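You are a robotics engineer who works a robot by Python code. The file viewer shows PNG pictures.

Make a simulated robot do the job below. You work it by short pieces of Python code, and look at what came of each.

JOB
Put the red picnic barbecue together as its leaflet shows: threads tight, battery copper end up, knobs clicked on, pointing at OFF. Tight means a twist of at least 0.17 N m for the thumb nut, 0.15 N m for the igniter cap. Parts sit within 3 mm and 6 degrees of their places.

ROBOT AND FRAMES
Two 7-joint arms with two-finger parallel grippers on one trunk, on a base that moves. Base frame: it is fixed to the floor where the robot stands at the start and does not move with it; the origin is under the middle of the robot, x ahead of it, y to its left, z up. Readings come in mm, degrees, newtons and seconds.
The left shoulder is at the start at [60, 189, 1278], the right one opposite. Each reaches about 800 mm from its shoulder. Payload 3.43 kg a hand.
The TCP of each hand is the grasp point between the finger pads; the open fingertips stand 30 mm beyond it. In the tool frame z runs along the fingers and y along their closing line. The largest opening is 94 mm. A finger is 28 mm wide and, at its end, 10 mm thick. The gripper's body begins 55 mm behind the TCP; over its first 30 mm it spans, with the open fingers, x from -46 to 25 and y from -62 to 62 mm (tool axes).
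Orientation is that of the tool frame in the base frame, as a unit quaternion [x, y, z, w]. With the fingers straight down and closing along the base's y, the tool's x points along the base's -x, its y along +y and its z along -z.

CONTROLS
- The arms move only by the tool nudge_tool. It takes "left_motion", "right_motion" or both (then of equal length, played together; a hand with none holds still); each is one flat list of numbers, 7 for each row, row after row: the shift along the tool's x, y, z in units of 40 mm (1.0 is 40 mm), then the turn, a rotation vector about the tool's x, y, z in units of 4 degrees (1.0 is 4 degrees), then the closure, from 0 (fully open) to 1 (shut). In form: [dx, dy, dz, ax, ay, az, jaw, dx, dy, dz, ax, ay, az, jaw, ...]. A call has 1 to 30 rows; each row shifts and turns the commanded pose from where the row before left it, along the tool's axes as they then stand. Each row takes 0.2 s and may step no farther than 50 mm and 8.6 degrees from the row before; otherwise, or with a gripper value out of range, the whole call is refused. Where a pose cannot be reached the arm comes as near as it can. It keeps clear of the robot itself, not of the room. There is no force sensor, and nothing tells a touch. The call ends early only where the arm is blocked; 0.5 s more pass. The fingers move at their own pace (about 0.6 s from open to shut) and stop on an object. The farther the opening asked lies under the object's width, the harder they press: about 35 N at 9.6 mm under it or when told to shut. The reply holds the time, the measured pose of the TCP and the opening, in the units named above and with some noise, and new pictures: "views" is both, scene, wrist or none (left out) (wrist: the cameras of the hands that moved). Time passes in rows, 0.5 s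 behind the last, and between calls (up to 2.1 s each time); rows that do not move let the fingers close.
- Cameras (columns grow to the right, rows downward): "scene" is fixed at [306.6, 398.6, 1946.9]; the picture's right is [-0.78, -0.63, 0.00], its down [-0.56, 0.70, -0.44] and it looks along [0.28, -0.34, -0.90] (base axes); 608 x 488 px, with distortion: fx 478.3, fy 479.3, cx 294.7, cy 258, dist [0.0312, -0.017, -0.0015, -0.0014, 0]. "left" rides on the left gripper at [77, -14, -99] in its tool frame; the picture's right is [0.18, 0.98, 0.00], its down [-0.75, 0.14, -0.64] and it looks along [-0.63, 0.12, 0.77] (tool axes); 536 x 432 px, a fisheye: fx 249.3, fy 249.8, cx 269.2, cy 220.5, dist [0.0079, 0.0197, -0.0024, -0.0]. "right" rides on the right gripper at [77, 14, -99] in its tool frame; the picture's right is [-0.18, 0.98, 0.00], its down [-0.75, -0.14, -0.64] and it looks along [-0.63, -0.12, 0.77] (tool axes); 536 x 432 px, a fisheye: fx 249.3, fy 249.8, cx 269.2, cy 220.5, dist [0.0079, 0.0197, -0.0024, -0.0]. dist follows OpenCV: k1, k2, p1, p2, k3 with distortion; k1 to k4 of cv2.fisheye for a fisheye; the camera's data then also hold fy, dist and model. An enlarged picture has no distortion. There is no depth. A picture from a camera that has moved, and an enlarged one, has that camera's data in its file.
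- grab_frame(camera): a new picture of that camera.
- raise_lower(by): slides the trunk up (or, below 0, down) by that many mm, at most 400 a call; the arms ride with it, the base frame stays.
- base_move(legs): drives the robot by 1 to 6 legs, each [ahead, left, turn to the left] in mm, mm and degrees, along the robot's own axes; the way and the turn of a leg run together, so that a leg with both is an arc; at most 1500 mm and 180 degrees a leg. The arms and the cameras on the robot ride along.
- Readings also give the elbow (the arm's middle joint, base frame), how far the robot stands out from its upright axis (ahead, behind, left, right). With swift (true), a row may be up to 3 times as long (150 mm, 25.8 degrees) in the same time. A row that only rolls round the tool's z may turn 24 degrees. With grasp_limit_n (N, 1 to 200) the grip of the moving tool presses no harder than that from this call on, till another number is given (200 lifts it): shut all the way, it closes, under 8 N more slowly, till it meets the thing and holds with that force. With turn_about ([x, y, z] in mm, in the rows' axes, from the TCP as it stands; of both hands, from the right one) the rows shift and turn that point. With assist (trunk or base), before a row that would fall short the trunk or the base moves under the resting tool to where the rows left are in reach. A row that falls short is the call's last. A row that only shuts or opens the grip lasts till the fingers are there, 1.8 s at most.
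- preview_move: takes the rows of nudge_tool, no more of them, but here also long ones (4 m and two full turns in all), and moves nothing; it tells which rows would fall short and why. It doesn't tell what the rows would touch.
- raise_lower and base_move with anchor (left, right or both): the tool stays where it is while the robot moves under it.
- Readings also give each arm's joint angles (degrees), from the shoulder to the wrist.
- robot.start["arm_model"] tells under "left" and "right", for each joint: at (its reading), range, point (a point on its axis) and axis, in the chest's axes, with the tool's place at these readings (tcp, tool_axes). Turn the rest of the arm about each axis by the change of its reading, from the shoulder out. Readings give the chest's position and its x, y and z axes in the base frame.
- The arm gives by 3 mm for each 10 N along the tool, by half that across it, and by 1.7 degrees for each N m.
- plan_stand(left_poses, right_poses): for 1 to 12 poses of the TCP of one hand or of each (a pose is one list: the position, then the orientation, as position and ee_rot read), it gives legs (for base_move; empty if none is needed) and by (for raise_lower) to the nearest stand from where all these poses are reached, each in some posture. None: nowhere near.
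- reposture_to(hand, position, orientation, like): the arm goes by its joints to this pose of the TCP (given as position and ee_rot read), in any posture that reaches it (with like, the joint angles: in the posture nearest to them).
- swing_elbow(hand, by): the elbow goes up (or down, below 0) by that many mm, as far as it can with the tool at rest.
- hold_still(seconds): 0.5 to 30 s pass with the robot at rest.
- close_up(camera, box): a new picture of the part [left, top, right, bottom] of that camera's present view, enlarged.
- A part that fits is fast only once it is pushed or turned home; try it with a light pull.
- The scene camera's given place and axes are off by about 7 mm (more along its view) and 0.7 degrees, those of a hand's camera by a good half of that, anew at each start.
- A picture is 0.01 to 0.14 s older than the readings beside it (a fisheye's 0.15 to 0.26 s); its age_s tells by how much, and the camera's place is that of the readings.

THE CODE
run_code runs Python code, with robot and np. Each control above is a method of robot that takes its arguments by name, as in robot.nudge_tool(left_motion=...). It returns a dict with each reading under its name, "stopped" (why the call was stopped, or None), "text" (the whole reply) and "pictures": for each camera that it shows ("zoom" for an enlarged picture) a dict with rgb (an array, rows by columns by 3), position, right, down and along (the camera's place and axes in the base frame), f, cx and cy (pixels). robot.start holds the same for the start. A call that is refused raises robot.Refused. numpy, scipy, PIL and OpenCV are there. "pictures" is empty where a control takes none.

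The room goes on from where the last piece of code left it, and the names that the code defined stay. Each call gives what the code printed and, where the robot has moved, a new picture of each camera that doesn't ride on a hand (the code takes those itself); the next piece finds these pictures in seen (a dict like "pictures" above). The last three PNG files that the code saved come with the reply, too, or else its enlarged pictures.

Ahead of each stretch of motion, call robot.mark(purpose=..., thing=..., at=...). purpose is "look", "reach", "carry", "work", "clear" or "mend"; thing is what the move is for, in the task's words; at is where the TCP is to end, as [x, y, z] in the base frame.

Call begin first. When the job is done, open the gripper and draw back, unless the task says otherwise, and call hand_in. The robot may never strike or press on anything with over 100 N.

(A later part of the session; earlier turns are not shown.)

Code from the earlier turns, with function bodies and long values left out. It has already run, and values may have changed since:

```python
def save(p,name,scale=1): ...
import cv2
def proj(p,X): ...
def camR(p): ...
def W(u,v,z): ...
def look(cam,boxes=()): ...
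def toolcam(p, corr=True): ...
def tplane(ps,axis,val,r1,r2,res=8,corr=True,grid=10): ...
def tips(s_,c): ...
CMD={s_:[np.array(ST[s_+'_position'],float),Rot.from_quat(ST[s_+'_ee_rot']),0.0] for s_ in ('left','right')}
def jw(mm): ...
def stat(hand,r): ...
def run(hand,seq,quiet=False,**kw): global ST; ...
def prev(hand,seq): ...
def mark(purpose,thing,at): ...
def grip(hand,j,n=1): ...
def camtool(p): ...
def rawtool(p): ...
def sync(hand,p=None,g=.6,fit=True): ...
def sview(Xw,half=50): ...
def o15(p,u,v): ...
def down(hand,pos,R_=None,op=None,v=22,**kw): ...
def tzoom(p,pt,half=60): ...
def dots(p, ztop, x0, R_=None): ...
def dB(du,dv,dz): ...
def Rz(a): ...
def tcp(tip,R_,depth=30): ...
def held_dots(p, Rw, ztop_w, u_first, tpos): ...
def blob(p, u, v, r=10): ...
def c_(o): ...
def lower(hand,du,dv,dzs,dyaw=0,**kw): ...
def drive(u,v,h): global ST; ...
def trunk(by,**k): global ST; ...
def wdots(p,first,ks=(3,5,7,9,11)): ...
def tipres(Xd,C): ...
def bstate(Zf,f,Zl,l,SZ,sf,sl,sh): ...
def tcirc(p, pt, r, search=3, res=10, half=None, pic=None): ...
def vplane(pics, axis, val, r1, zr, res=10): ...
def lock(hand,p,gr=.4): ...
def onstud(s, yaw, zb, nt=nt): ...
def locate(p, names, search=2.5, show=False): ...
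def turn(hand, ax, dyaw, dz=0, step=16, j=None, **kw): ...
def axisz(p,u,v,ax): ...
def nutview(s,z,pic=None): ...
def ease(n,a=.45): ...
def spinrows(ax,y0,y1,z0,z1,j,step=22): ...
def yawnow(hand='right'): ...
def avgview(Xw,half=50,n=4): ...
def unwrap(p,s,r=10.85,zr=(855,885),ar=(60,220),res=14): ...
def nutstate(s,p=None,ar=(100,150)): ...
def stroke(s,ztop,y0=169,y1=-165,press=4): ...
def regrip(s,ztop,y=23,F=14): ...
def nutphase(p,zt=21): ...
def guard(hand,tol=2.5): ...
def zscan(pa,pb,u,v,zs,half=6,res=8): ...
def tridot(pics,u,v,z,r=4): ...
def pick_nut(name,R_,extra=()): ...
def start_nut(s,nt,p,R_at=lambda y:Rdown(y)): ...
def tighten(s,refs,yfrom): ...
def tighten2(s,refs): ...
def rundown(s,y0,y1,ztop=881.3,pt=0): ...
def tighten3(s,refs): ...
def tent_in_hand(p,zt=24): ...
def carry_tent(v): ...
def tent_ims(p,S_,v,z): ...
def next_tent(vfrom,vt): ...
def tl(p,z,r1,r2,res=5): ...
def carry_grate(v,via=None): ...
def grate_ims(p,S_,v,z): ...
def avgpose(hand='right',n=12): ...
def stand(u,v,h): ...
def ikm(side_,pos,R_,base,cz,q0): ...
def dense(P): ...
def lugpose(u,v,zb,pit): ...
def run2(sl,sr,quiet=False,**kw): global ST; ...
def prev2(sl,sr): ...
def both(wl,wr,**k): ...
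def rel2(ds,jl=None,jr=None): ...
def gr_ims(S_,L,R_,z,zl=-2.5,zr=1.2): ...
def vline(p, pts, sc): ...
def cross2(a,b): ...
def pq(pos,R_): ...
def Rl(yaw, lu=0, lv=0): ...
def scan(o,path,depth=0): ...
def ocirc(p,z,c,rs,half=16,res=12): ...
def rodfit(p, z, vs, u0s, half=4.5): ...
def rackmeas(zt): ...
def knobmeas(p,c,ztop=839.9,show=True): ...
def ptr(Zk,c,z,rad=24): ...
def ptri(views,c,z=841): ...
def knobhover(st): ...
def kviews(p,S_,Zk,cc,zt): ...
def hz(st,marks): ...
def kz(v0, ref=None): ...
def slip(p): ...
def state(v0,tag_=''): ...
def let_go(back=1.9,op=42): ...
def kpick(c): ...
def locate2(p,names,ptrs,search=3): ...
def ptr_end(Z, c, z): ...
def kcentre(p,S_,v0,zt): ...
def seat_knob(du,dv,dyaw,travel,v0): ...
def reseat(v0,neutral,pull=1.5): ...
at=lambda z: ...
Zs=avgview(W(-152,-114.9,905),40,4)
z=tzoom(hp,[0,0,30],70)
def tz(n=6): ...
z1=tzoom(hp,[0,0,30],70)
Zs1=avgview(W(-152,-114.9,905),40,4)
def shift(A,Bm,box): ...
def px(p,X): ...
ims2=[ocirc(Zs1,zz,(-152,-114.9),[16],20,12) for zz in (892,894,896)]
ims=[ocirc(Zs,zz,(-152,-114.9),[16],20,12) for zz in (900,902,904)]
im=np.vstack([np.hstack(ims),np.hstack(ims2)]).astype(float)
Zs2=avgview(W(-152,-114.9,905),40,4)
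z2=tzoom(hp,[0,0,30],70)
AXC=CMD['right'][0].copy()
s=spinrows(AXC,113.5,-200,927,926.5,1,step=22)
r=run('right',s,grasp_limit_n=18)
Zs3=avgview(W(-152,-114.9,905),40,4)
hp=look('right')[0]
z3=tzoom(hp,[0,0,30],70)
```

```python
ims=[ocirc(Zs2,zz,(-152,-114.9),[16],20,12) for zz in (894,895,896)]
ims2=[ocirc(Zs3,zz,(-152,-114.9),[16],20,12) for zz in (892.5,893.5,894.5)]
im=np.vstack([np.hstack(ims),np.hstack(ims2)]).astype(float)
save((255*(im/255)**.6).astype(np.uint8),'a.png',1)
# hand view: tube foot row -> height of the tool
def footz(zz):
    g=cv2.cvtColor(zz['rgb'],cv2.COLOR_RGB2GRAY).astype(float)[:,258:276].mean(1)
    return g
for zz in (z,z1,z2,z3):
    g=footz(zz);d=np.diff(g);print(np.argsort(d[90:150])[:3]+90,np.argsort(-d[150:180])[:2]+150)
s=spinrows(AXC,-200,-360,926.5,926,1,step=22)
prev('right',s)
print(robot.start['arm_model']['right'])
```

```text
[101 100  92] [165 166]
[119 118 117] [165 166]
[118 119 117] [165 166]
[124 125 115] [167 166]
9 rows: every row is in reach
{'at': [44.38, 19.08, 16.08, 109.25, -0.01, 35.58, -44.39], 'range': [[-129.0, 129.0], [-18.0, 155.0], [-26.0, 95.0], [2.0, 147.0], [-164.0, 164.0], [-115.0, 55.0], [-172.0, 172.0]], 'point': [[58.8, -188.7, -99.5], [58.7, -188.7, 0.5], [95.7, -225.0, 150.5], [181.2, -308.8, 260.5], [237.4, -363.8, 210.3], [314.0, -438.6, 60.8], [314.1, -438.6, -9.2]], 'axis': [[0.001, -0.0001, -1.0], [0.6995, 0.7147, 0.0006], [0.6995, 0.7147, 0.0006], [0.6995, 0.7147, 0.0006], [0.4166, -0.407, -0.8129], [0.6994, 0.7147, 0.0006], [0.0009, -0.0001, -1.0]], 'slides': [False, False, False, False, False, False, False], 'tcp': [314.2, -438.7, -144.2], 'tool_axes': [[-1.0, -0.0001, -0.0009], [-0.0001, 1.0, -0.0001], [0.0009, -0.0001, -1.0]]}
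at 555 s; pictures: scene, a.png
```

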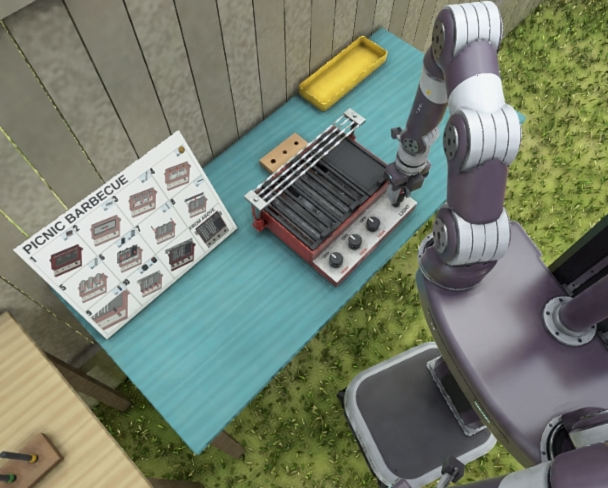

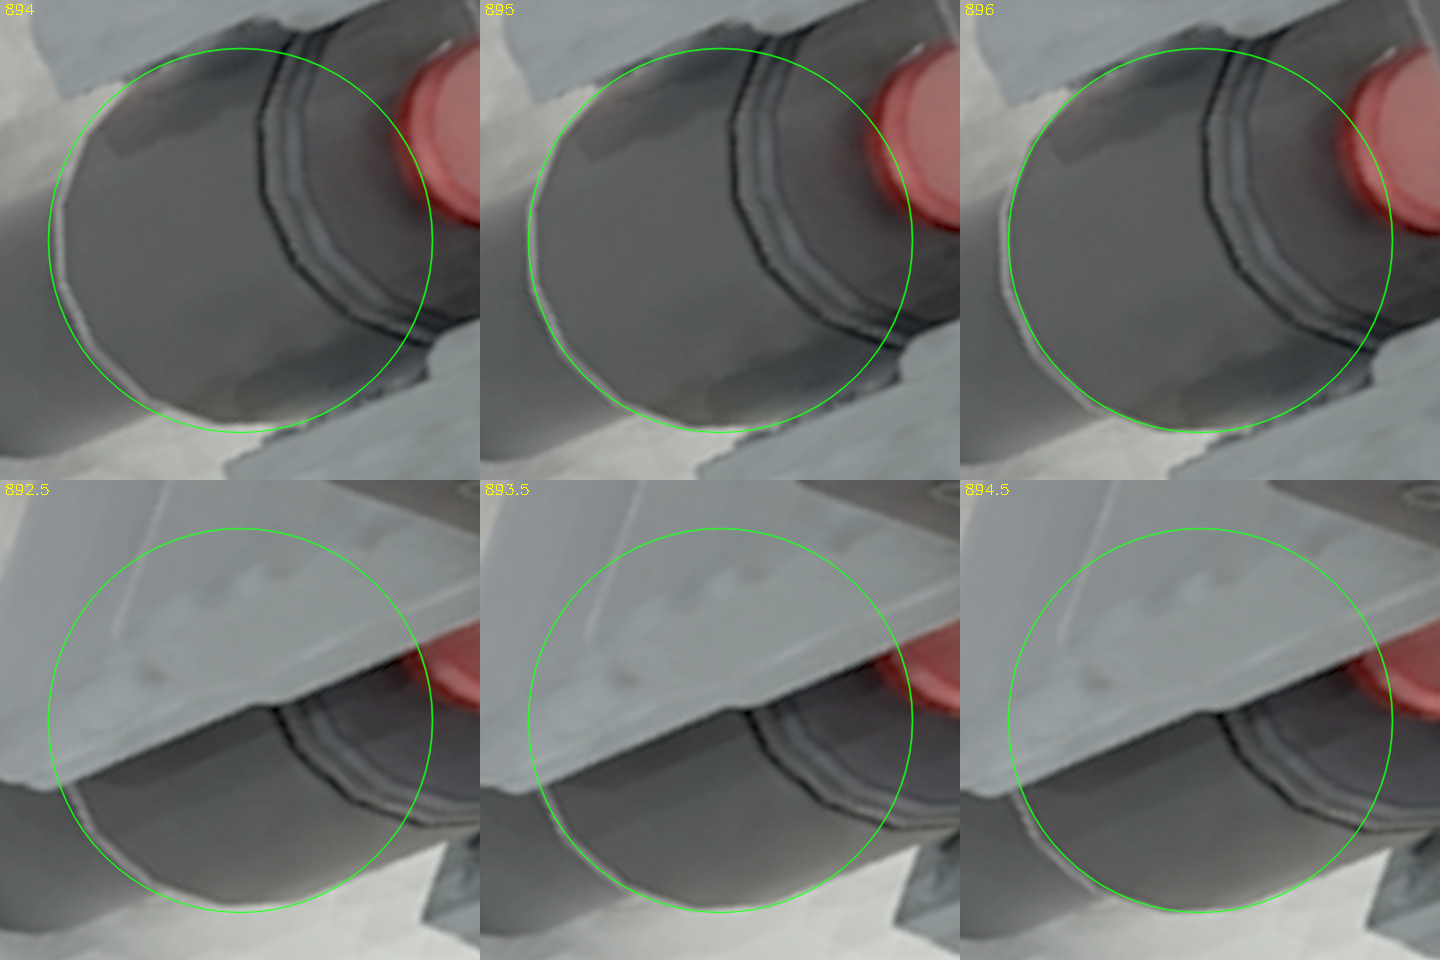

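```python
mark('work','igniter cap',np.r_[AXC[:2],926])
s=spinrows(AXC,-200,-358,926.5,926,1,step=22)
r=run('right',s,grasp_limit_n=18)
Zs4=avgview(W(-152,-114.9,905),40,4)
hp=look('right')[0]
z4=tzoom(hp,[0,0,30],70);save(z4['rgb'],'b.png',1);save(Zs4['rgb'],'a.png',1)
print(r["right joints allow a turn about the tool's z of"])
g=footz(z4);d=np.diff(g);print(np.argsort(d[90:150])[:3]+90,np.argsort(-d[150:180])[:2]+150)
```

```text
t=557.2 right at [-151.9 -117.5  929.1] err [-0.8 -2.8  3.1] rot [-0.23  0.01  0.02] open 31.0 q [106.6, 35.8, 20.8, 123.1, 165.1, -0.2, 154.3] chest z 1216.1 
[10.0, -360.0]
[126 127 118] [167 166]
at 557 s; pictures: scene, b.png, a.png
```

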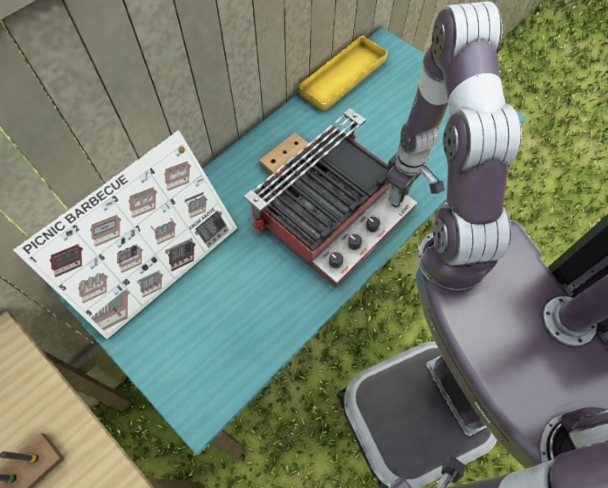

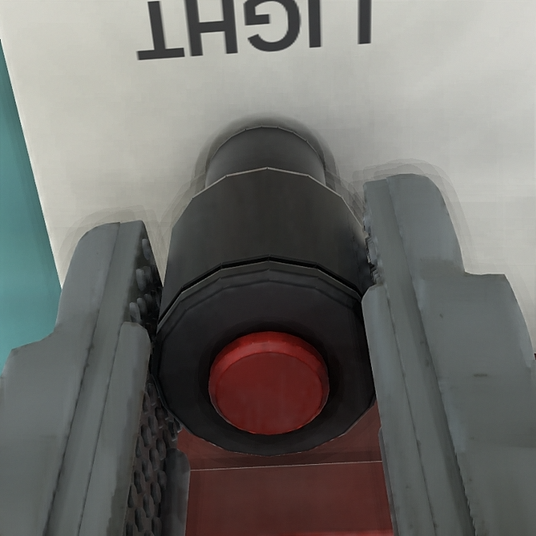

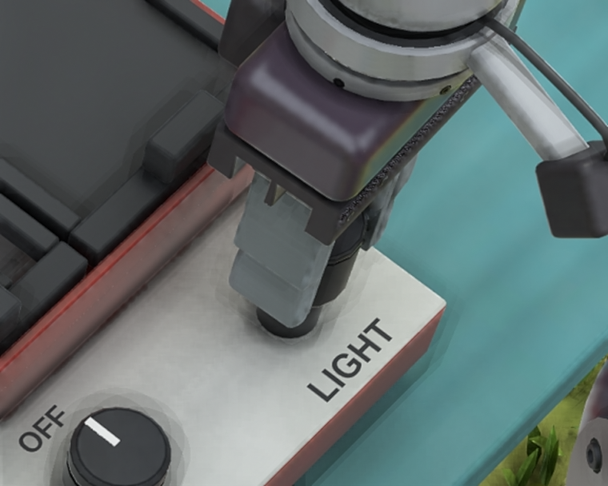

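```python
def capz(Z,angs):
    # height of the cap's lower edge in a scene zoom, from rays at the given box angles
    g=cv2.cvtColor(Z['rgb'],cv2.COLOR_RGB2GRAY).astype(np.float32);out=[]
    zz=np.arange(887,900,.05)
    for a in angs:
        P=np.array([W(-152+15.85*np.cos(np.radians(a)),-114.9+15.85*np.sin(np.radians(a)),q) for q in zz]);q=proj(Z,P).astype(np.float32)
        out.append(cv2.remap(g,q[:,0][None],q[:,1][None],cv2.INTER_CUBIC)[0])
    return zz,np.array(out)
angs=np.arange(60,215,1.)
rows=[]
for Z in (Zs2,Zs3,Zs4):
    zz,o=capz(Z,angs);im=cv2.resize(o.T[::-1],None,fx=3,fy=1.5);im=np.dstack([(255*(np.clip(im,0,255)/255)**.5).astype(np.uint8)]*3).copy()
    for q in range(888,900): y=int((900-q)/.05*1.5);cv2.line(im,(0,y),(im.shape[1],y),(255,255,0) if q%2 else (0,255,0),1);cv2.putText(im,str(q),(0,y-2),0,.4,(255,0,0))
    rows.append(im)
save(np.hstack(rows),'a.png',1)
save(np.hstack([q['rgb'][100:300,150:390] for q in (z2,z3,z4)]),'b.png',2)
```

```text
at 557 s; pictures: a.png, b.png
```

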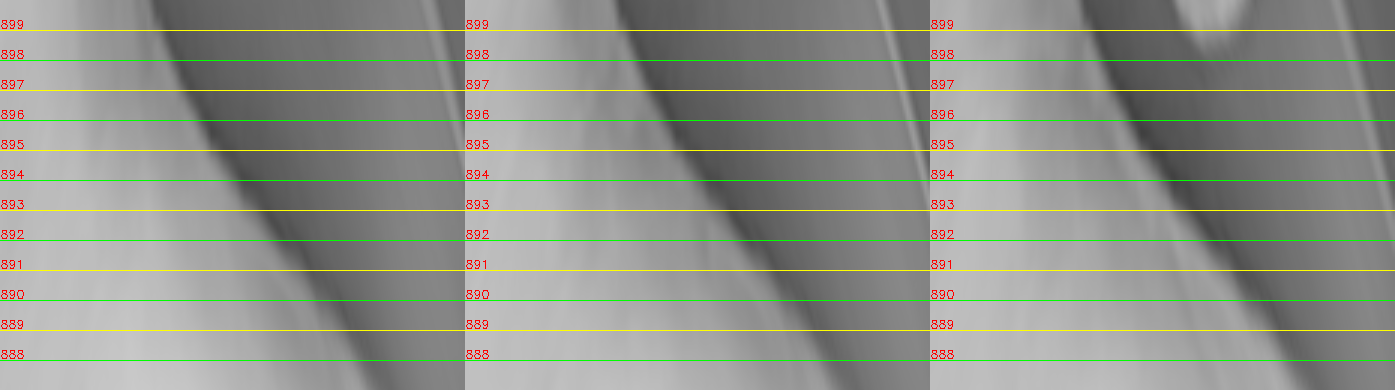

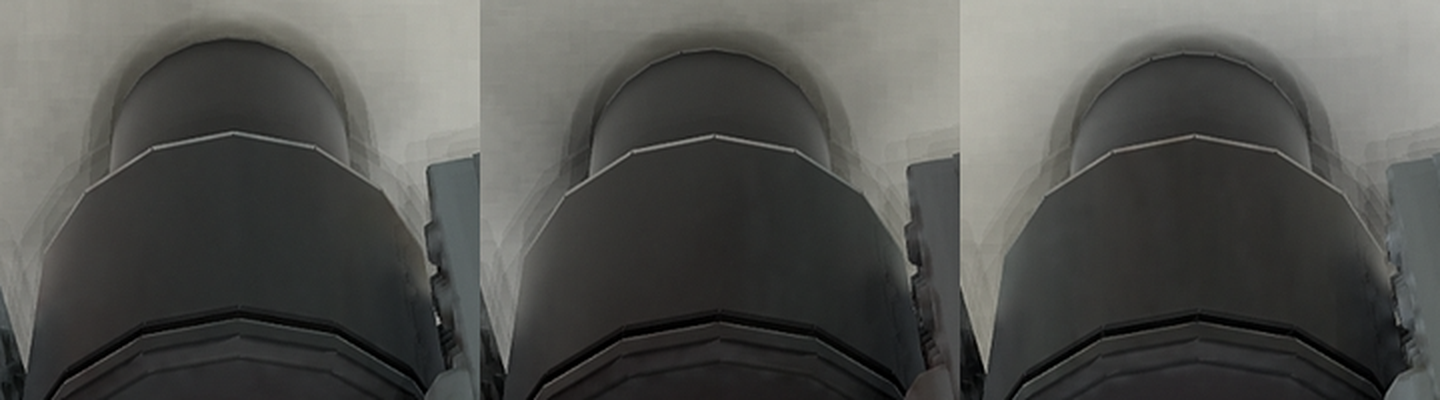

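```python
mark('work','igniter cap',np.r_[AXC[:2],926.5])
R0_=CMD['right'][1]
seq=[(np.r_[AXC[:2],928.8],R0_,1)]+[(np.r_[AXC[:2],928.8],R0_,jw(38))]
r=run('right',seq,grasp_limit_n=20)
s=spinrows(AXC,-358,2,928.8,928.8,jw(38),step=23.4)
pr=prev('right',s)
if 'every row' in pr['text'] and r['right_opening']>35.5:
    r=run('right',s)
    hp=look('right')[0]
    z5=tzoom(hp,[0,0,30],70);save(z5['rgb'],'b.png',1)
    print(r["right joints allow a turn about the tool's z of"])
```

```text
t=557.8 right at [-151.2 -114.9  928.8] err [-0.1 -0.2  0. ] rot [-0.11  0.12  0.02] open 38.2 q [106.5, 36.0, 20.0, 123.7, 165.0, -0.3, 154.5] chest z 1216.0 
17 rows: every row is in reach
t=561.9 right at [-152.2 -115.9  928.5] err [-1.1 -1.2 -0.3] rot [0.   0.11 0.25] open 38.2 q [106.6, 31.2, 25.2, 120.9, -4.1, 2.8, -36.5] chest z 1208.5 
[360.0, -290.0]
at 562 s; pictures: scene, b.png
```

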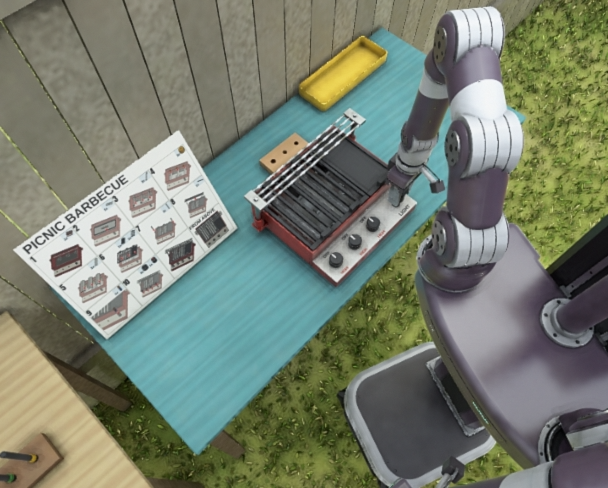

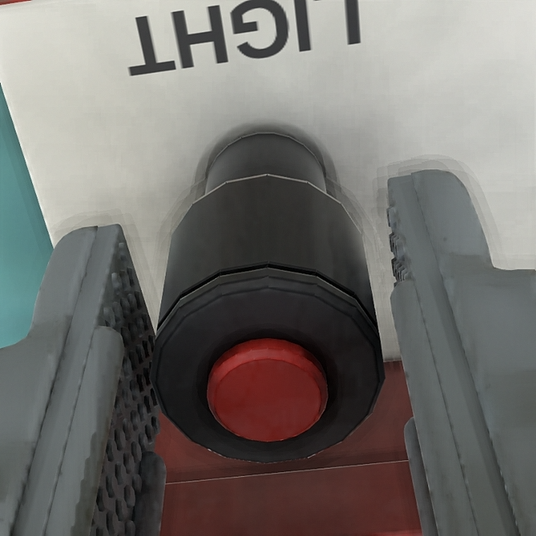

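```python
mark('work','igniter cap',np.r_[AXC[:2],926.8])
r=run('right',grip('right',1),grasp_limit_n=20)
z6=tzoom(look('right')[0],[0,0,30],70)
s=spinrows(AXC,2,-336,928.8,926.8,1,step=22)
pr=prev('right',s)
if 'every row' in pr['text']:
    r=run('right',s)
    z7=tzoom(look('right')[0],[0,0,30],70);Zs5=avgview(W(-152,-114.9,905),40,4)
    save(np.hstack([q['rgb'][100:470,130:410] for q in (z4,z6,z7)]),'b.png',2);save(Zs5['rgb'],'a.png',1)
    print(r["right joints allow a turn about the tool's z of"])
```

```text
t=562.8 right at [-151.6 -116.3  928.2] err [-0.5 -1.5 -0.6] rot [-0.11  0.23  0.25] open 31.3 q [106.5, 31.4, 24.8, 121.1, -3.5, 2.8, -37.2] chest z 1208.2 
17 rows: every row is in reach
t=566.6 right at [-150.9 -116.1  927.8] err [ 0.2 -1.4  1. ] rot [ 0.13 -0.09 -0.36] open 31.2 q [106.6, 39.1, 13.4, 127.6, 156.0, 0.2, 141.9] chest z 1211.0 
[30.0, -360.0]
at 567 s; pictures: scene, b.png, a.png
```

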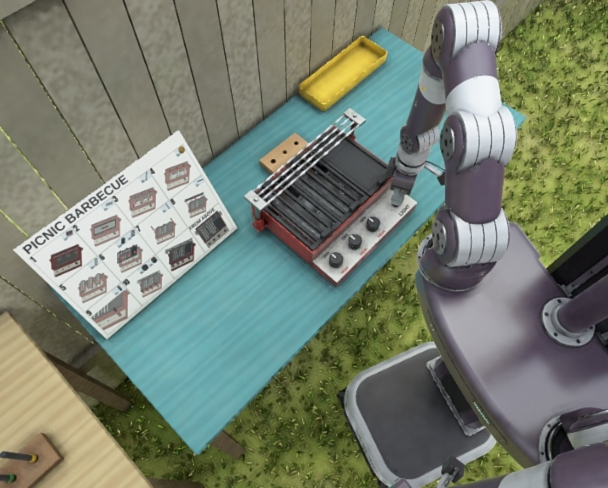

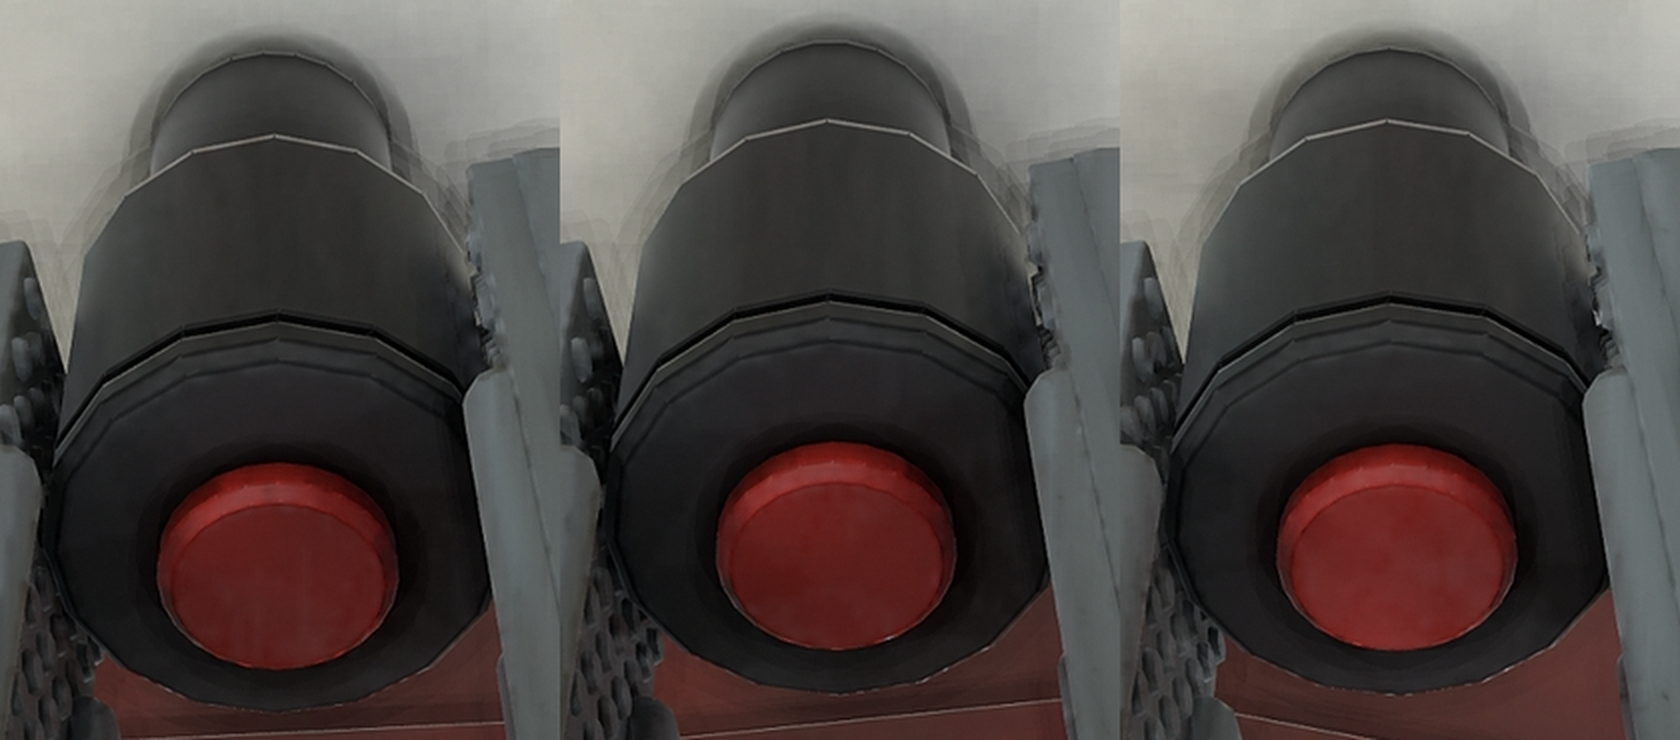

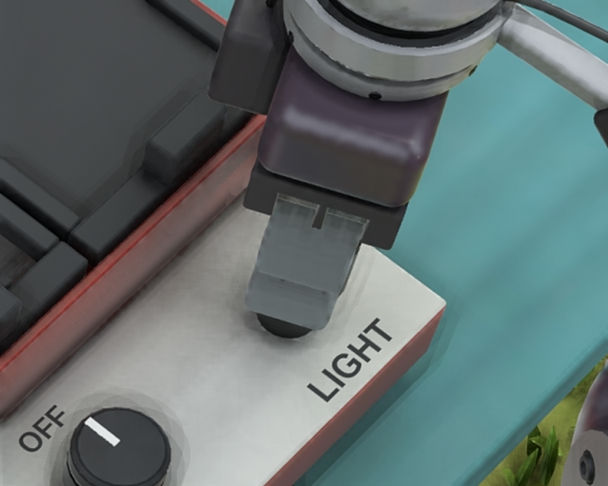

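```python
AXC=W(-152.0,-115.5,927)
mark('work','igniter cap',np.r_[AXC[:2],925.5])
r=run('right',grip('right',jw(38)),grasp_limit_n=20)
p0=CMD['right'][0].copy()
s=spinrows(AXC,-336,24,927,927,jw(38),step=23.4)
pr=prev('right',s)
if 'every row' in pr['text'] and r['right_opening']>35.5:
    r=run('right',s)
    r=run('right',grip('right',1),grasp_limit_n=20)
    z8=tzoom(look('right')[0],[0,0,30],70)
    s=spinrows(AXC,24,-325,927,925.5,1,step=22)
    pr=prev('right',s)
    if 'every row' in pr['text']:
        r=run('right',s)
        z9=tzoom(look('right')[0],[0,0,30],70);Zs6=avgview(W(-152,-114.9,905),40,4)
        save(np.hstack([q['rgb'][100:470,130:410] for q in (z7,z8,z9)]),'b.png',2);save(Zs6['rgb'],'a.png',1)
        print(r["right joints allow a turn about the tool's z of"])
```

```text
t=567.2 right at [-148.8 -115.9  927.5] err [ 2.3 -1.2  0.7] rot [0.11 0.02 0.  ] open 37.9 q [106.5, 39.4, 12.9, 127.9, 155.8, 0.2, 141.8] chest z 1211.0 
17 rows: every row is in reach
t=571.0 right at [-150.9 -115.9  928.1] err [ 1.1 -0.4  1.1] rot [0.09 0.13 0.23] open 37.9 q [106.8, 39.2, 12.6, 128.4, -25.6, -0.2, -37.3] chest z 1210.0 
t=572.0 right at [-151.4 -116.5  928.2] err [ 0.6 -1.   1.2] rot [0.07 0.25 0.11] open 30.8 q [106.8, 38.9, 13.1, 128.1, -25.6, 0.0, -37.3] chest z 1210.0 
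18 rows: every row is in reach
t=576.0 right at [-152.4 -116.2  925.9] err [-0.4 -0.7  0.4] rot [-0.06  0.22  0.16] open 31.1 q [106.6, 37.8, 15.6, 126.5, 147.3, -0.2, 139.0] chest z 1210.0 
[50.0, -360.0]
at 576 s; pictures: scene, b.png, a.png
```

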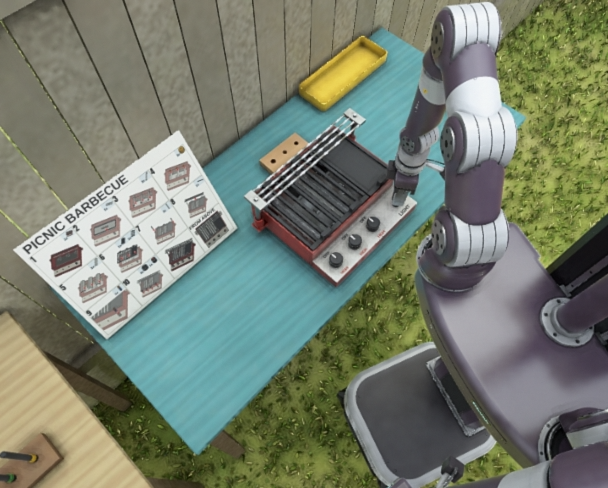

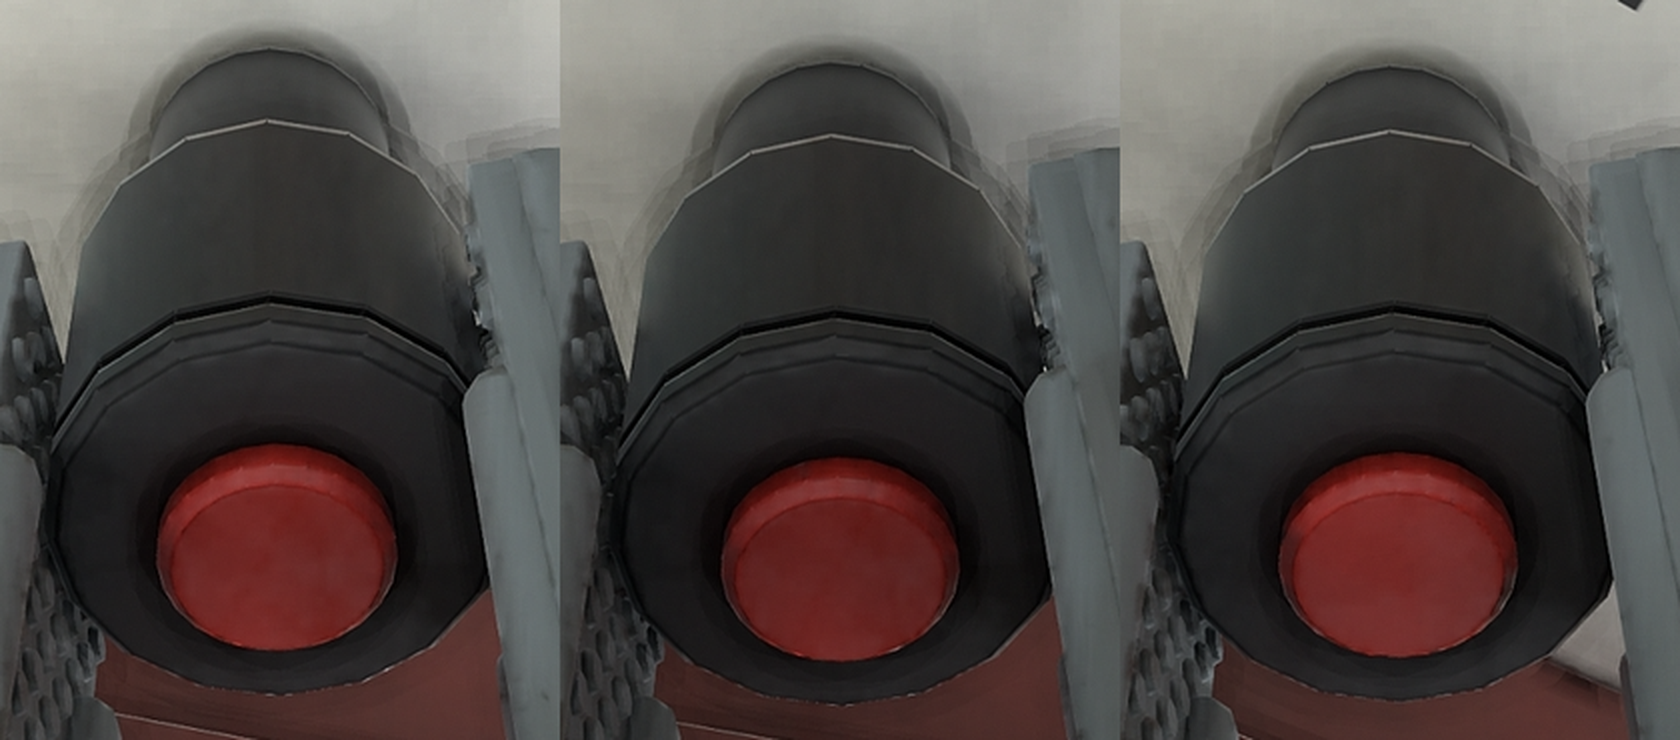

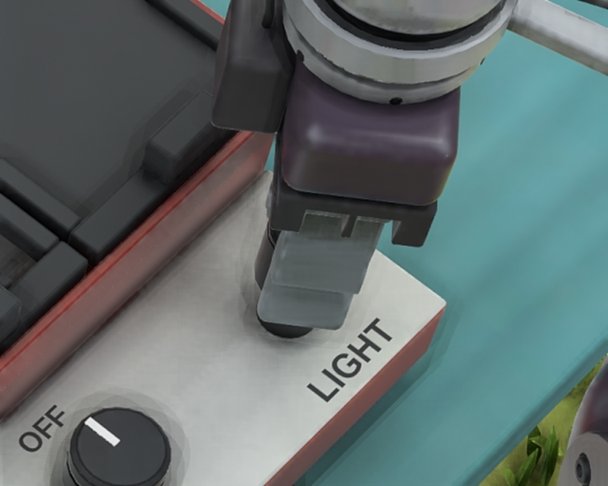

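```python
mark('work','igniter cap',np.r_[AXC[:2],924])
r=run('right',grip('right',jw(38)),grasp_limit_n=20)
s=spinrows(AXC,-325,35,925.5,925.5,jw(38),step=23.4)
pr=prev('right',s)
if 'every row' in pr['text'] and r['right_opening']>35.5:
    r=run('right',s)
    r=run('right',grip('right',1),grasp_limit_n=20)
    z10=tzoom(look('right')[0],[0,0,30],70)
    s=spinrows(AXC,35,-314,925.5,924,1,step=22)
    pr=prev('right',s)
    if 'every row' in pr['text']:
        r=run('right',s)
        z11=tzoom(look('right')[0],[0,0,30],70);Zs7=avgview(W(-152,-114.9,905),40,4)
        save(np.hstack([q['rgb'][100:470,130:410] for q in (z9,z10,z11)]),'b.png',2);save(Zs7['rgb'],'a.png',1)
        print(r["right joints allow a turn about the tool's z of"])
```

```text
t=576.8 right at [-152.7 -116.5  925.4] err [-0.7 -1.  -0.1] rot [0.05 0.25 0.16] open 38.3 q [106.6, 37.6, 16.0, 126.2, 147.4, -0.3, 139.0] chest z 1210.0 
17 rows: every row is in reach
t=580.6 right at [-152.7 -116.   925.8] err [-0.7 -0.5  0.3] rot [0.19 0.17 0.49] open 38.3 q [106.7, 38.9, 14.1, 127.3, -33.6, -0.1, -40.4] chest z 1211.7 
t=581.4 right at [-152.9 -116.6  925.7] err [-0.9 -1.1  0.2] rot [0.08 0.14 0.16] open 30.7 q [106.7, 37.2, 17.1, 125.6, -33.4, 0.1, -40.3] chest z 1211.7 
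18 rows: every row is in reach
t=585.4 right at [-152.  -116.4  924.5] err [-0.  -0.9  0.5] rot [ 0.04 -0.11  0.36] open 31.4 q [107.0, 37.7, 16.7, 125.8, 140.1, 0.3, 134.7] chest z 1211.7 
[60.0, -360.0]
at 585 s; pictures: scene, b.png, a.png
```

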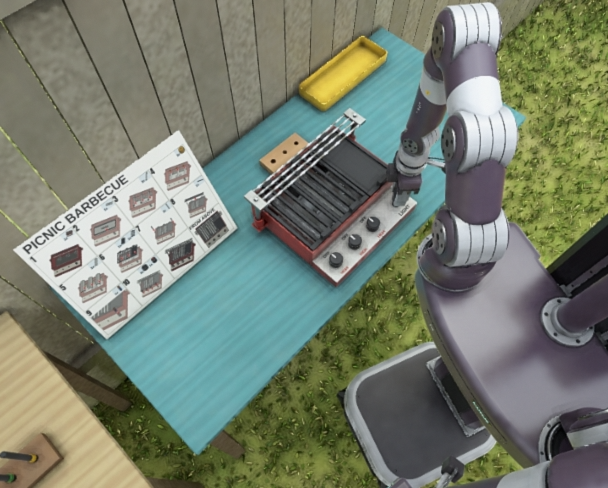

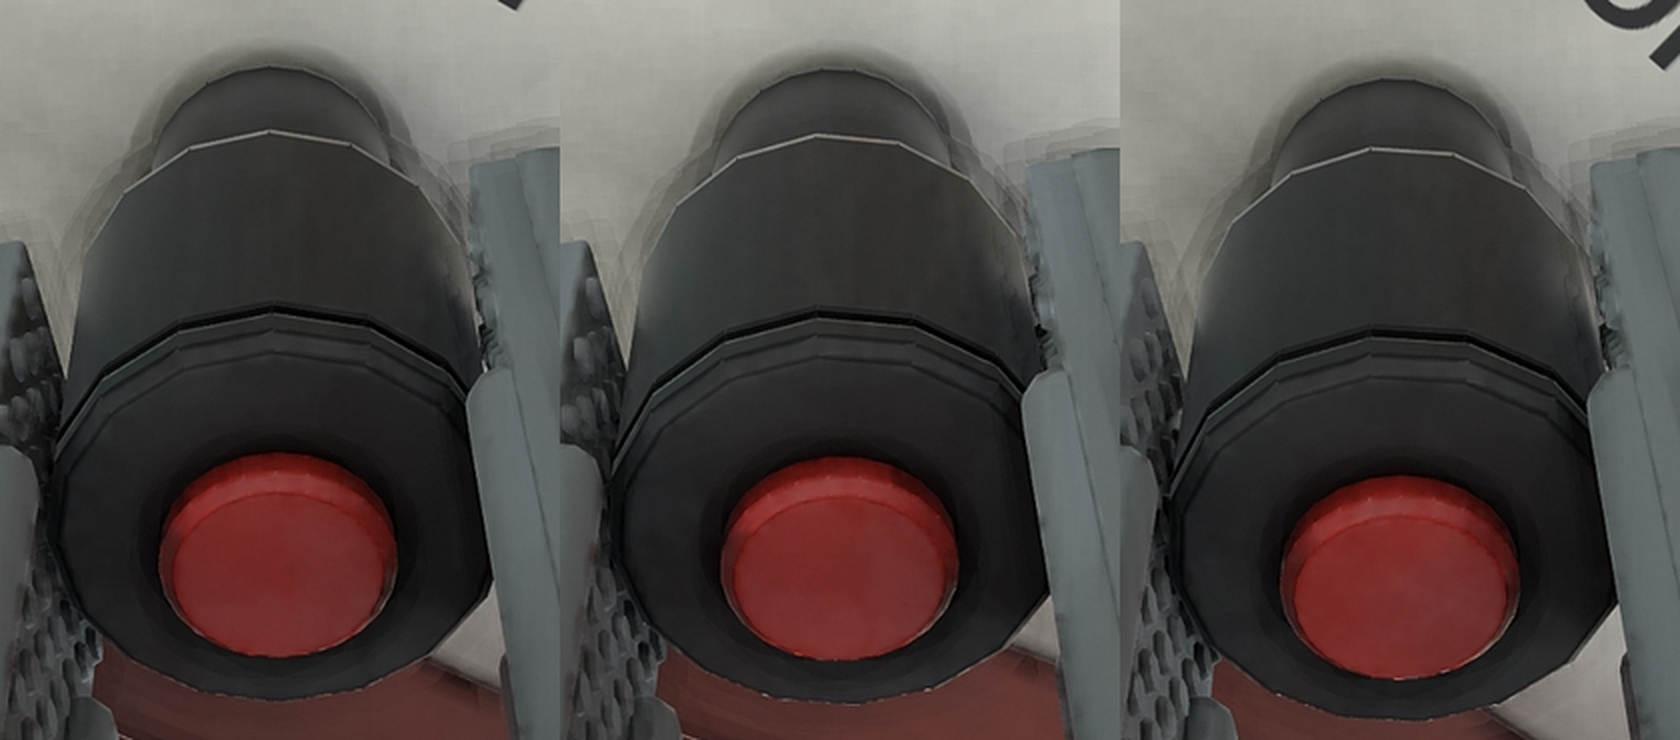

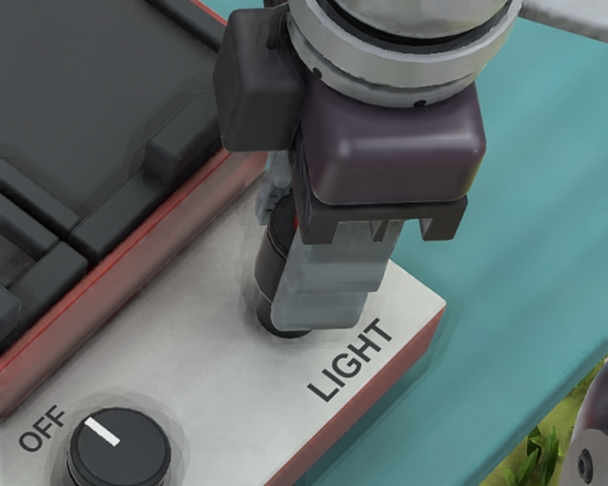

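```python
from scipy.optimize import least_squares
def edges(zz,y0,y1,xs,kind):
    g=cv2.GaussianBlur(cv2.cvtColor(zz['rgb'],cv2.COLOR_RGB2GRAY).astype(np.float32),(0,0),.6);out=[]
    for x in xs:
        c=g[y0(x):y1(x),x];s_=c if kind=='peak' else -np.gradient(c)
        k=int(np.clip(s_.argmax(),1,len(s_)-2));d=.5*(s_[k-1]-s_[k+1])/(s_[k-1]-2*s_[k]+s_[k+1]-1e-9);out.append((x,y0(x)+k+np.clip(d,-.5,.5)))
    return np.array(out)
def onplane(zz,q,zt):
    c=toolcam(zz);R_=camR(c)
    d=np.c_[(q[:,0]-c['cx'])/c['f'],(q[:,1]-c['cy'])/c['f'],np.ones(len(q))]
    d=d@np.array([c['right'],c['down'],c['along']]);o=np.array(c['position'])
    return o+d*((zt-o[2])/d[:,2])[:,None]
def polyr(th,ph,R,n): 
    a=2*np.pi/n;return R*np.cos(a/2)/np.cos((th-ph)%a-a/2)
def fitcap(zz):
    g=cv2.cvtColor(zz['rgb'],cv2.COLOR_RGB2GRAY).astype(float)
    c=g[150:190,262:274].mean(1);yc=150+int((c-cv2.GaussianBlur(c[:,None],(0,0),3)[:,0]).argmax())
    xs=np.arange(208,328);E=edges(zz,lambda x:int(yc+(x-268)**2/190-5),lambda x:int(yc+(x-268)**2/190+6),xs,'peak')
    # button outline
    rgb=zz['rgb'].astype(float);m=((rgb[...,0]-rgb[...,1])>25).astype(np.uint8);m[:300]=0;m[448:]=0
    n,l,st,ce=cv2.connectedComponentsWithStats(m);k=l[380,270];bx=st[k]
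    c=g[105:yc-15,262:274].mean(1);yf=105+int(np.gradient(c).argmin())
    return E,yc,yf,bx
for nm,zz in [('z2',z2),('z3',z3),('z4',z4),('z6',z6),('z7',z7),('z8',z8),('z9',z9),('z10',z10),('z11',z11)]:
    E,yc,yf,bx=fitcap(zz)
    best=None
    P=onplane(zz,E,35.2)
    for ph in np.radians(np.arange(-10,12,4)):
        f=lambda x:np.hypot(P[:,0]-x[0],P[:,1]-x[1])-polyr(np.arctan2(P[:,1]-x[1],P[:,0]-x[0]),x[2],16,16)
        s_=least_squares(f,[0,0,ph],loss='soft_l1',f_scale=.05)
        if best is None or s_.cost<best.cost: best=s_
    print(nm,yc,yf,bx,best.x[:2].round(2),'angle',round((np.degrees(best.x[2])+11.25)%22.5-11.25,1),'cost',round(best.cost,3))
save(np.hstack([np.clip(255*(q['rgb'][100:230,190:350]/140.)**.8,0,255).astype(np.uint8) for q in (z8,z9,z10,z11)]),'a.png',3)
```

```text
z2 166 119 [ 210  329  119  104 9662] [0.27 0.04] angle 10.1 cost 0.038
z3 168 125 [ 210  332  117  104 9356] [0.01 0.01] angle 10.1 cost 0.043
z4 168 127 [ 209  331  120  104 9778] [ 0.02 -0.  ] angle 10.2 cost 0.007
z6 160 121 [ 209  320  118  105 9756] [1.23 0.1 ] angle 8.6 cost 0.015
z7 161 124 [ 209  322  119  104 9825] [1.22 0.1 ] angle 8.5 cost 0.016
z8 168 131 [ 211  328  118  103 9554] [0.03 0.12] angle 8.9 cost 0.023
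z9 166 133 [ 210  326  119  103 9591] [0.38 0.07] angle 9.0 cost 0.024
z10 168 134 [ 211  328  118  103 9605] [0.13 0.12] angle 5.0 cost 0.017
z11 175 139 [ 210  337  119  103 9615] [-0.88 -0.02] angle 3.2 cost 0.01
at 585 s; pictures: a.png
```

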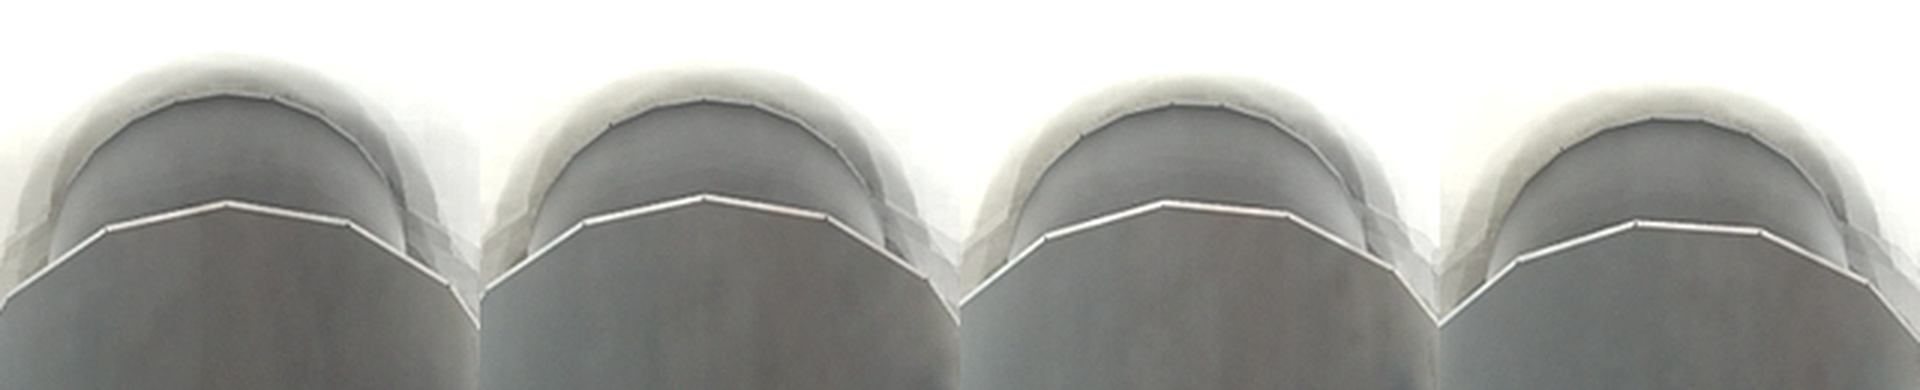

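```python
z12=tzoom(look('right')[0],[0,0,30],70)
save(np.vstack([np.hstack([q['rgb'] for q in (z8,z9,z10)]),np.hstack([q['rgb'] for q in (z11,z12,z7)])]),'a.png',1)
for q in (z8,z9,z10,z11,z12): print({k:q[k] for k in q if k in('age_s','f','cx','cy')})
```

```text
{'f': 889.1, 'cx': 248.5, 'cy': 400.0, 'age_s': 0.207}
{'f': 889.1, 'cx': 248.5, 'cy': 400.0, 'age_s': 0.204}
{'f': 889.1, 'cx': 248.5, 'cy': 400.0, 'age_s': 0.206}
{'f': 889.1, 'cx': 248.5, 'cy': 400.0, 'age_s': 0.202}
{'f': 889.1, 'cx': 248.5, 'cy': 400.0, 'age_s': 0.202}
at 585 s; pictures: a.png
```

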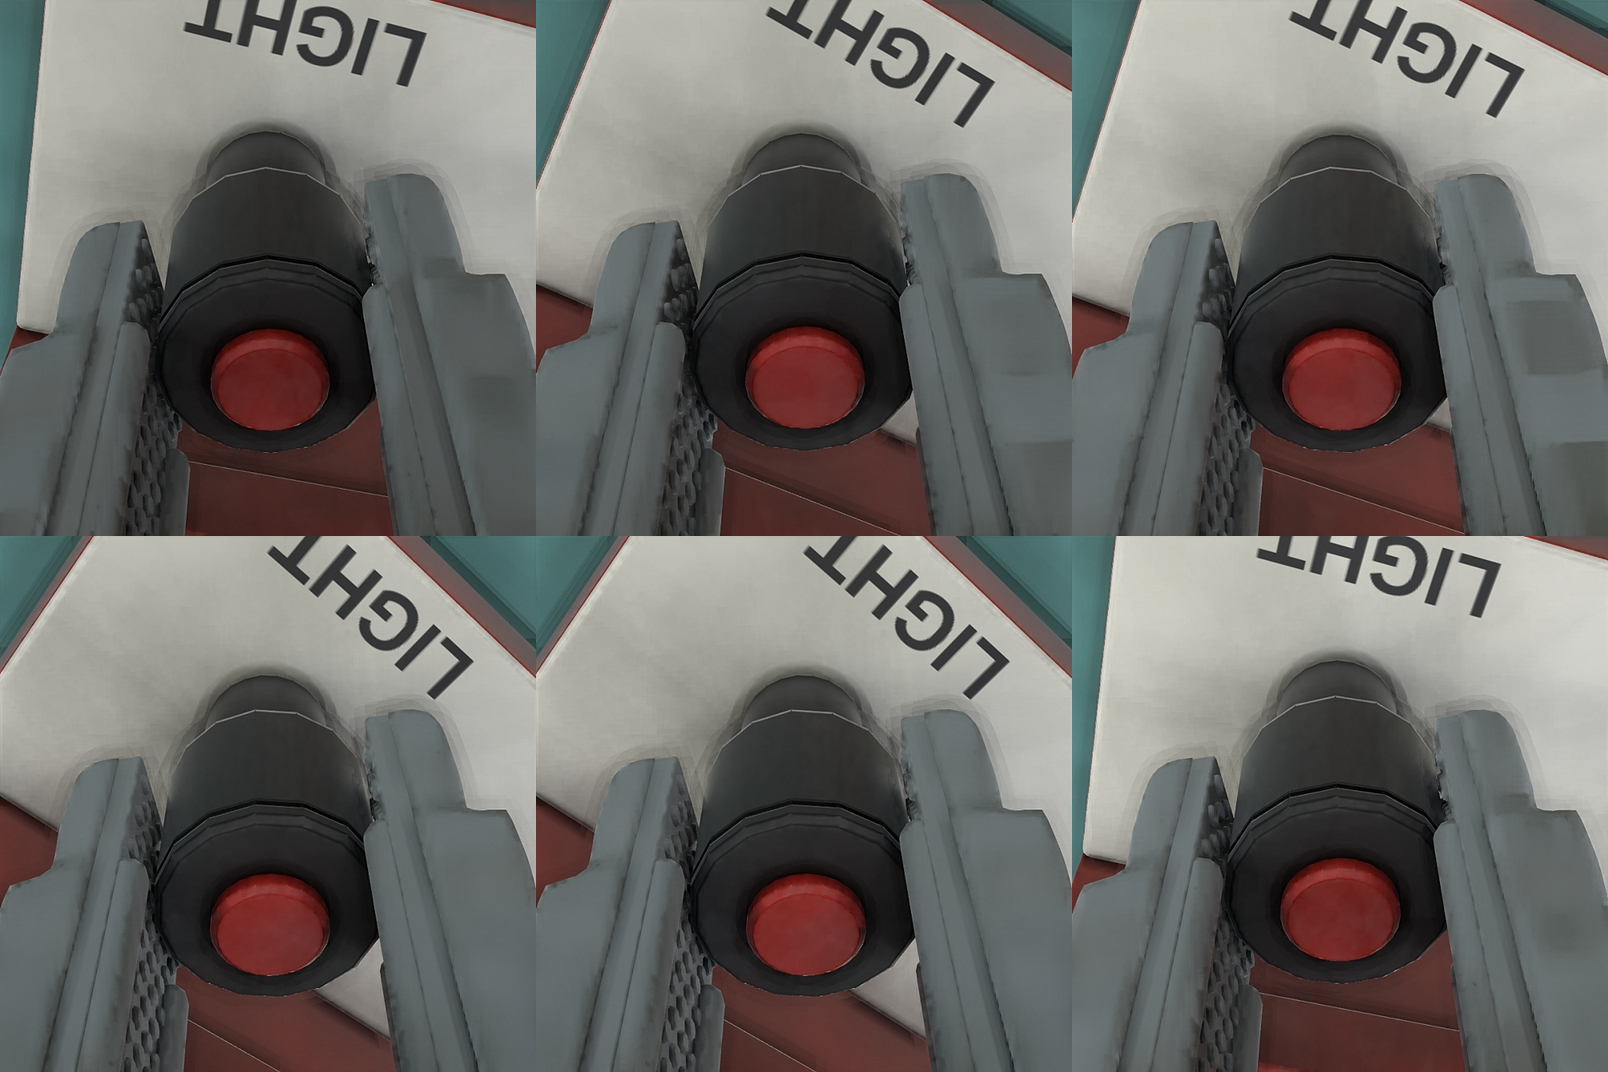

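```python
def textpts(zz):
    g=cv2.GaussianBlur(cv2.cvtColor(zz['rgb'],cv2.COLOR_RGB2GRAY),(0,0),.7);return g
def panelimg(zz,zt,res=5):
    im=tplane([zz],2,zt,(-20,80),(-60,60),res,grid=0);return cv2.cvtColor(im,cv2.COLOR_RGB2GRAY).astype(np.float32)
# fit tool yaw, x, y, z over the panel by matching the lettering and tube foot with picture z10 (taken at rest)
def samp(zz,P):
    q=proj(toolcam(zz),P).astype(np.float32);g=cv2.GaussianBlur(cv2.cvtColor(zz['rgb'],cv2.COLOR_RGB2GRAY).astype(np.float32),(0,0),1.5)
    return cv2.remap(g,q[:,0][None],q[:,1][None],cv2.INTER_LINEAR,borderValue=-1)[0],q
ref=z10;H=925.7-865
gx,gy=np.meshgrid(np.arange(250,470,3),np.arange(8,125,3));q=np.c_[gx.ravel(),gy.ravel()].astype(float)
q=q[(q[:,1]<60+(q[:,0]-250)*.33)&(q[:,1]>(q[:,0]-370)*.55)]
gx,gy=np.meshgrid(np.arange(225,315,2),np.arange(122,150,1.5));q=np.r_[q,np.c_[gx.ravel(),gy.ravel()]]
P0=onplane(ref,q,H);g0,_=samp(ref,P0)
def tf(x): 
    a=np.radians(x[0]);c,s=np.cos(a),np.sin(a);return np.c_[c*P0[:,0]-s*P0[:,1]+x[1],s*P0[:,0]+c*P0[:,1]+x[2],P0[:,2]+x[3]]
for nm,zz,a0,ca in [('z7',z7,-11,8.5),('z8',z8,-11,8.9),('z9',z9,4,9.0),('z10',z10,0,5.0),('z11',z11,15,3.2)]:
    best=None
    for da in (-3,0,3,6):
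        def f(x):
            g,qq=samp(zz,tf(x));ok=(qq[:,1]>2)&(qq[:,0]<533);A=np.c_[g[ok],np.ones(ok.sum())];k=np.linalg.lstsq(A,g0[ok],rcond=None)[0];r_=np.zeros(len(g));r_[ok]=A@k-g0[ok];return r_
        s_=least_squares(f,[a0+da+.01,.01,.01,.01],x_scale=1,diff_step=None,jac=lambda x:np.stack([(f(x+e*.05)-f(x-e*.05))/.1 for e in np.eye(4)],1))
        if best is None or s_.cost<best.cost: best=s_
    print(nm,best.x.round(2),round(best.cost),'cap angle on panel',round((ca-best.x[0])%22.5,1))
```

```text
z7 [-9.98  1.26 -0.1   1.28] 14709 cap angle on panel 18.5
z8 [-10.95  -0.15  -0.13   1.7 ] 16593 cap angle on panel 19.9
z9 [ 4.1   0.17 -0.05  0.16] 4702 cap angle on panel 4.9
z10 [-0.   -0.01  0.    0.01] 0 cap angle on panel 5.0
z11 [15.01 -0.28  0.08 -1.41] 21622 cap angle on panel 10.7
at 585 s; pictures: none, as the robot has not moved
```

```python
def pfit(zz,a0):
    best=None
    for da in (-2,0,2):
        def f(x):
            g,qq=samp(zz,tf(x));ok=(qq[:,1]>2)&(qq[:,0]<533);A=np.c_[g[ok],np.ones(ok.sum())];k=np.linalg.lstsq(A,g0[ok],rcond=None)[0];r_=np.zeros(len(g));r_[ok]=A@k-g0[ok];return r_
        s_=least_squares(f,[a0+da+.01,.01,.01,.01],jac=lambda x:np.stack([(f(x+e*.05)-f(x-e*.05))/.1 for e in np.eye(4)],1))
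        if best is None or s_.cost<best.cost: best=s_
    E,yc,yf,bx=fitcap(zz);P=onplane(zz,E,35.2);b2=None
    for ph in np.radians(np.arange(-10,12,4)):
        f2=lambda x:np.hypot(P[:,0]-x[0],P[:,1]-x[1])-polyr(np.arctan2(P[:,1]-x[1],P[:,0]-x[0]),x[2],16,16)
        s_=least_squares(f2,[0,0,ph],loss='soft_l1',f_scale=.05)
        if b2 is None or s_.cost<b2.cost: b2=s_
    ca=np.degrees(b2.x[2]);print('hand',best.x.round(2),'cap rel',round(ca%22.5,1),b2.x[:2].round(2),'cap on panel',round((ca-best.x[0])%22.5,1),yc,yf,bx)
mark('clear','igniter cap',CMD['right'][0])
r=robot.hold_still(seconds=0.5);stat('right',r)
z13=tzoom(look('right')[0],[0,0,30],70);pfit(z13,12)
r=run('right',grip('right',jw(39)),grasp_limit_n=20)
z14=tzoom(look('right')[0],[0,0,30],70);pfit(z14,12)
save(np.hstack([z13['rgb'],z14['rgb']]),'a.png',1)
```

```text
t=585.9 right at [-152.  -116.4  924.5] err [-0.  -0.9  0.5] rot [ 0.04 -0.11  0.36] open 31.3 q [107.0, 37.7, 16.7, 125.8, 140.1, 0.3, 134.7] chest z 1211.7 
hand [11.12  0.02  0.1  -1.4 ] cap rel 21.7 [-0.59  0.03] cap on panel 10.6 173 137 [ 210  336  120  103 9633]
t=586.7 right at [-152.1 -115.1  923.4] err [-0.1  0.4 -0.6] rot [ 0.25 -0.03  0.11] open 38.5 q [106.9, 38.0, 16.4, 125.8, 140.2, 0.3, 134.9] chest z 1211.7 
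hand [10.84 -0.37  0.31 -2.16] cap rel 21.4 [-1.33  0.21] cap on panel 10.6 177 141 [ 213  341  120  103 9806]
at 587 s; pictures: scene, a.png
```

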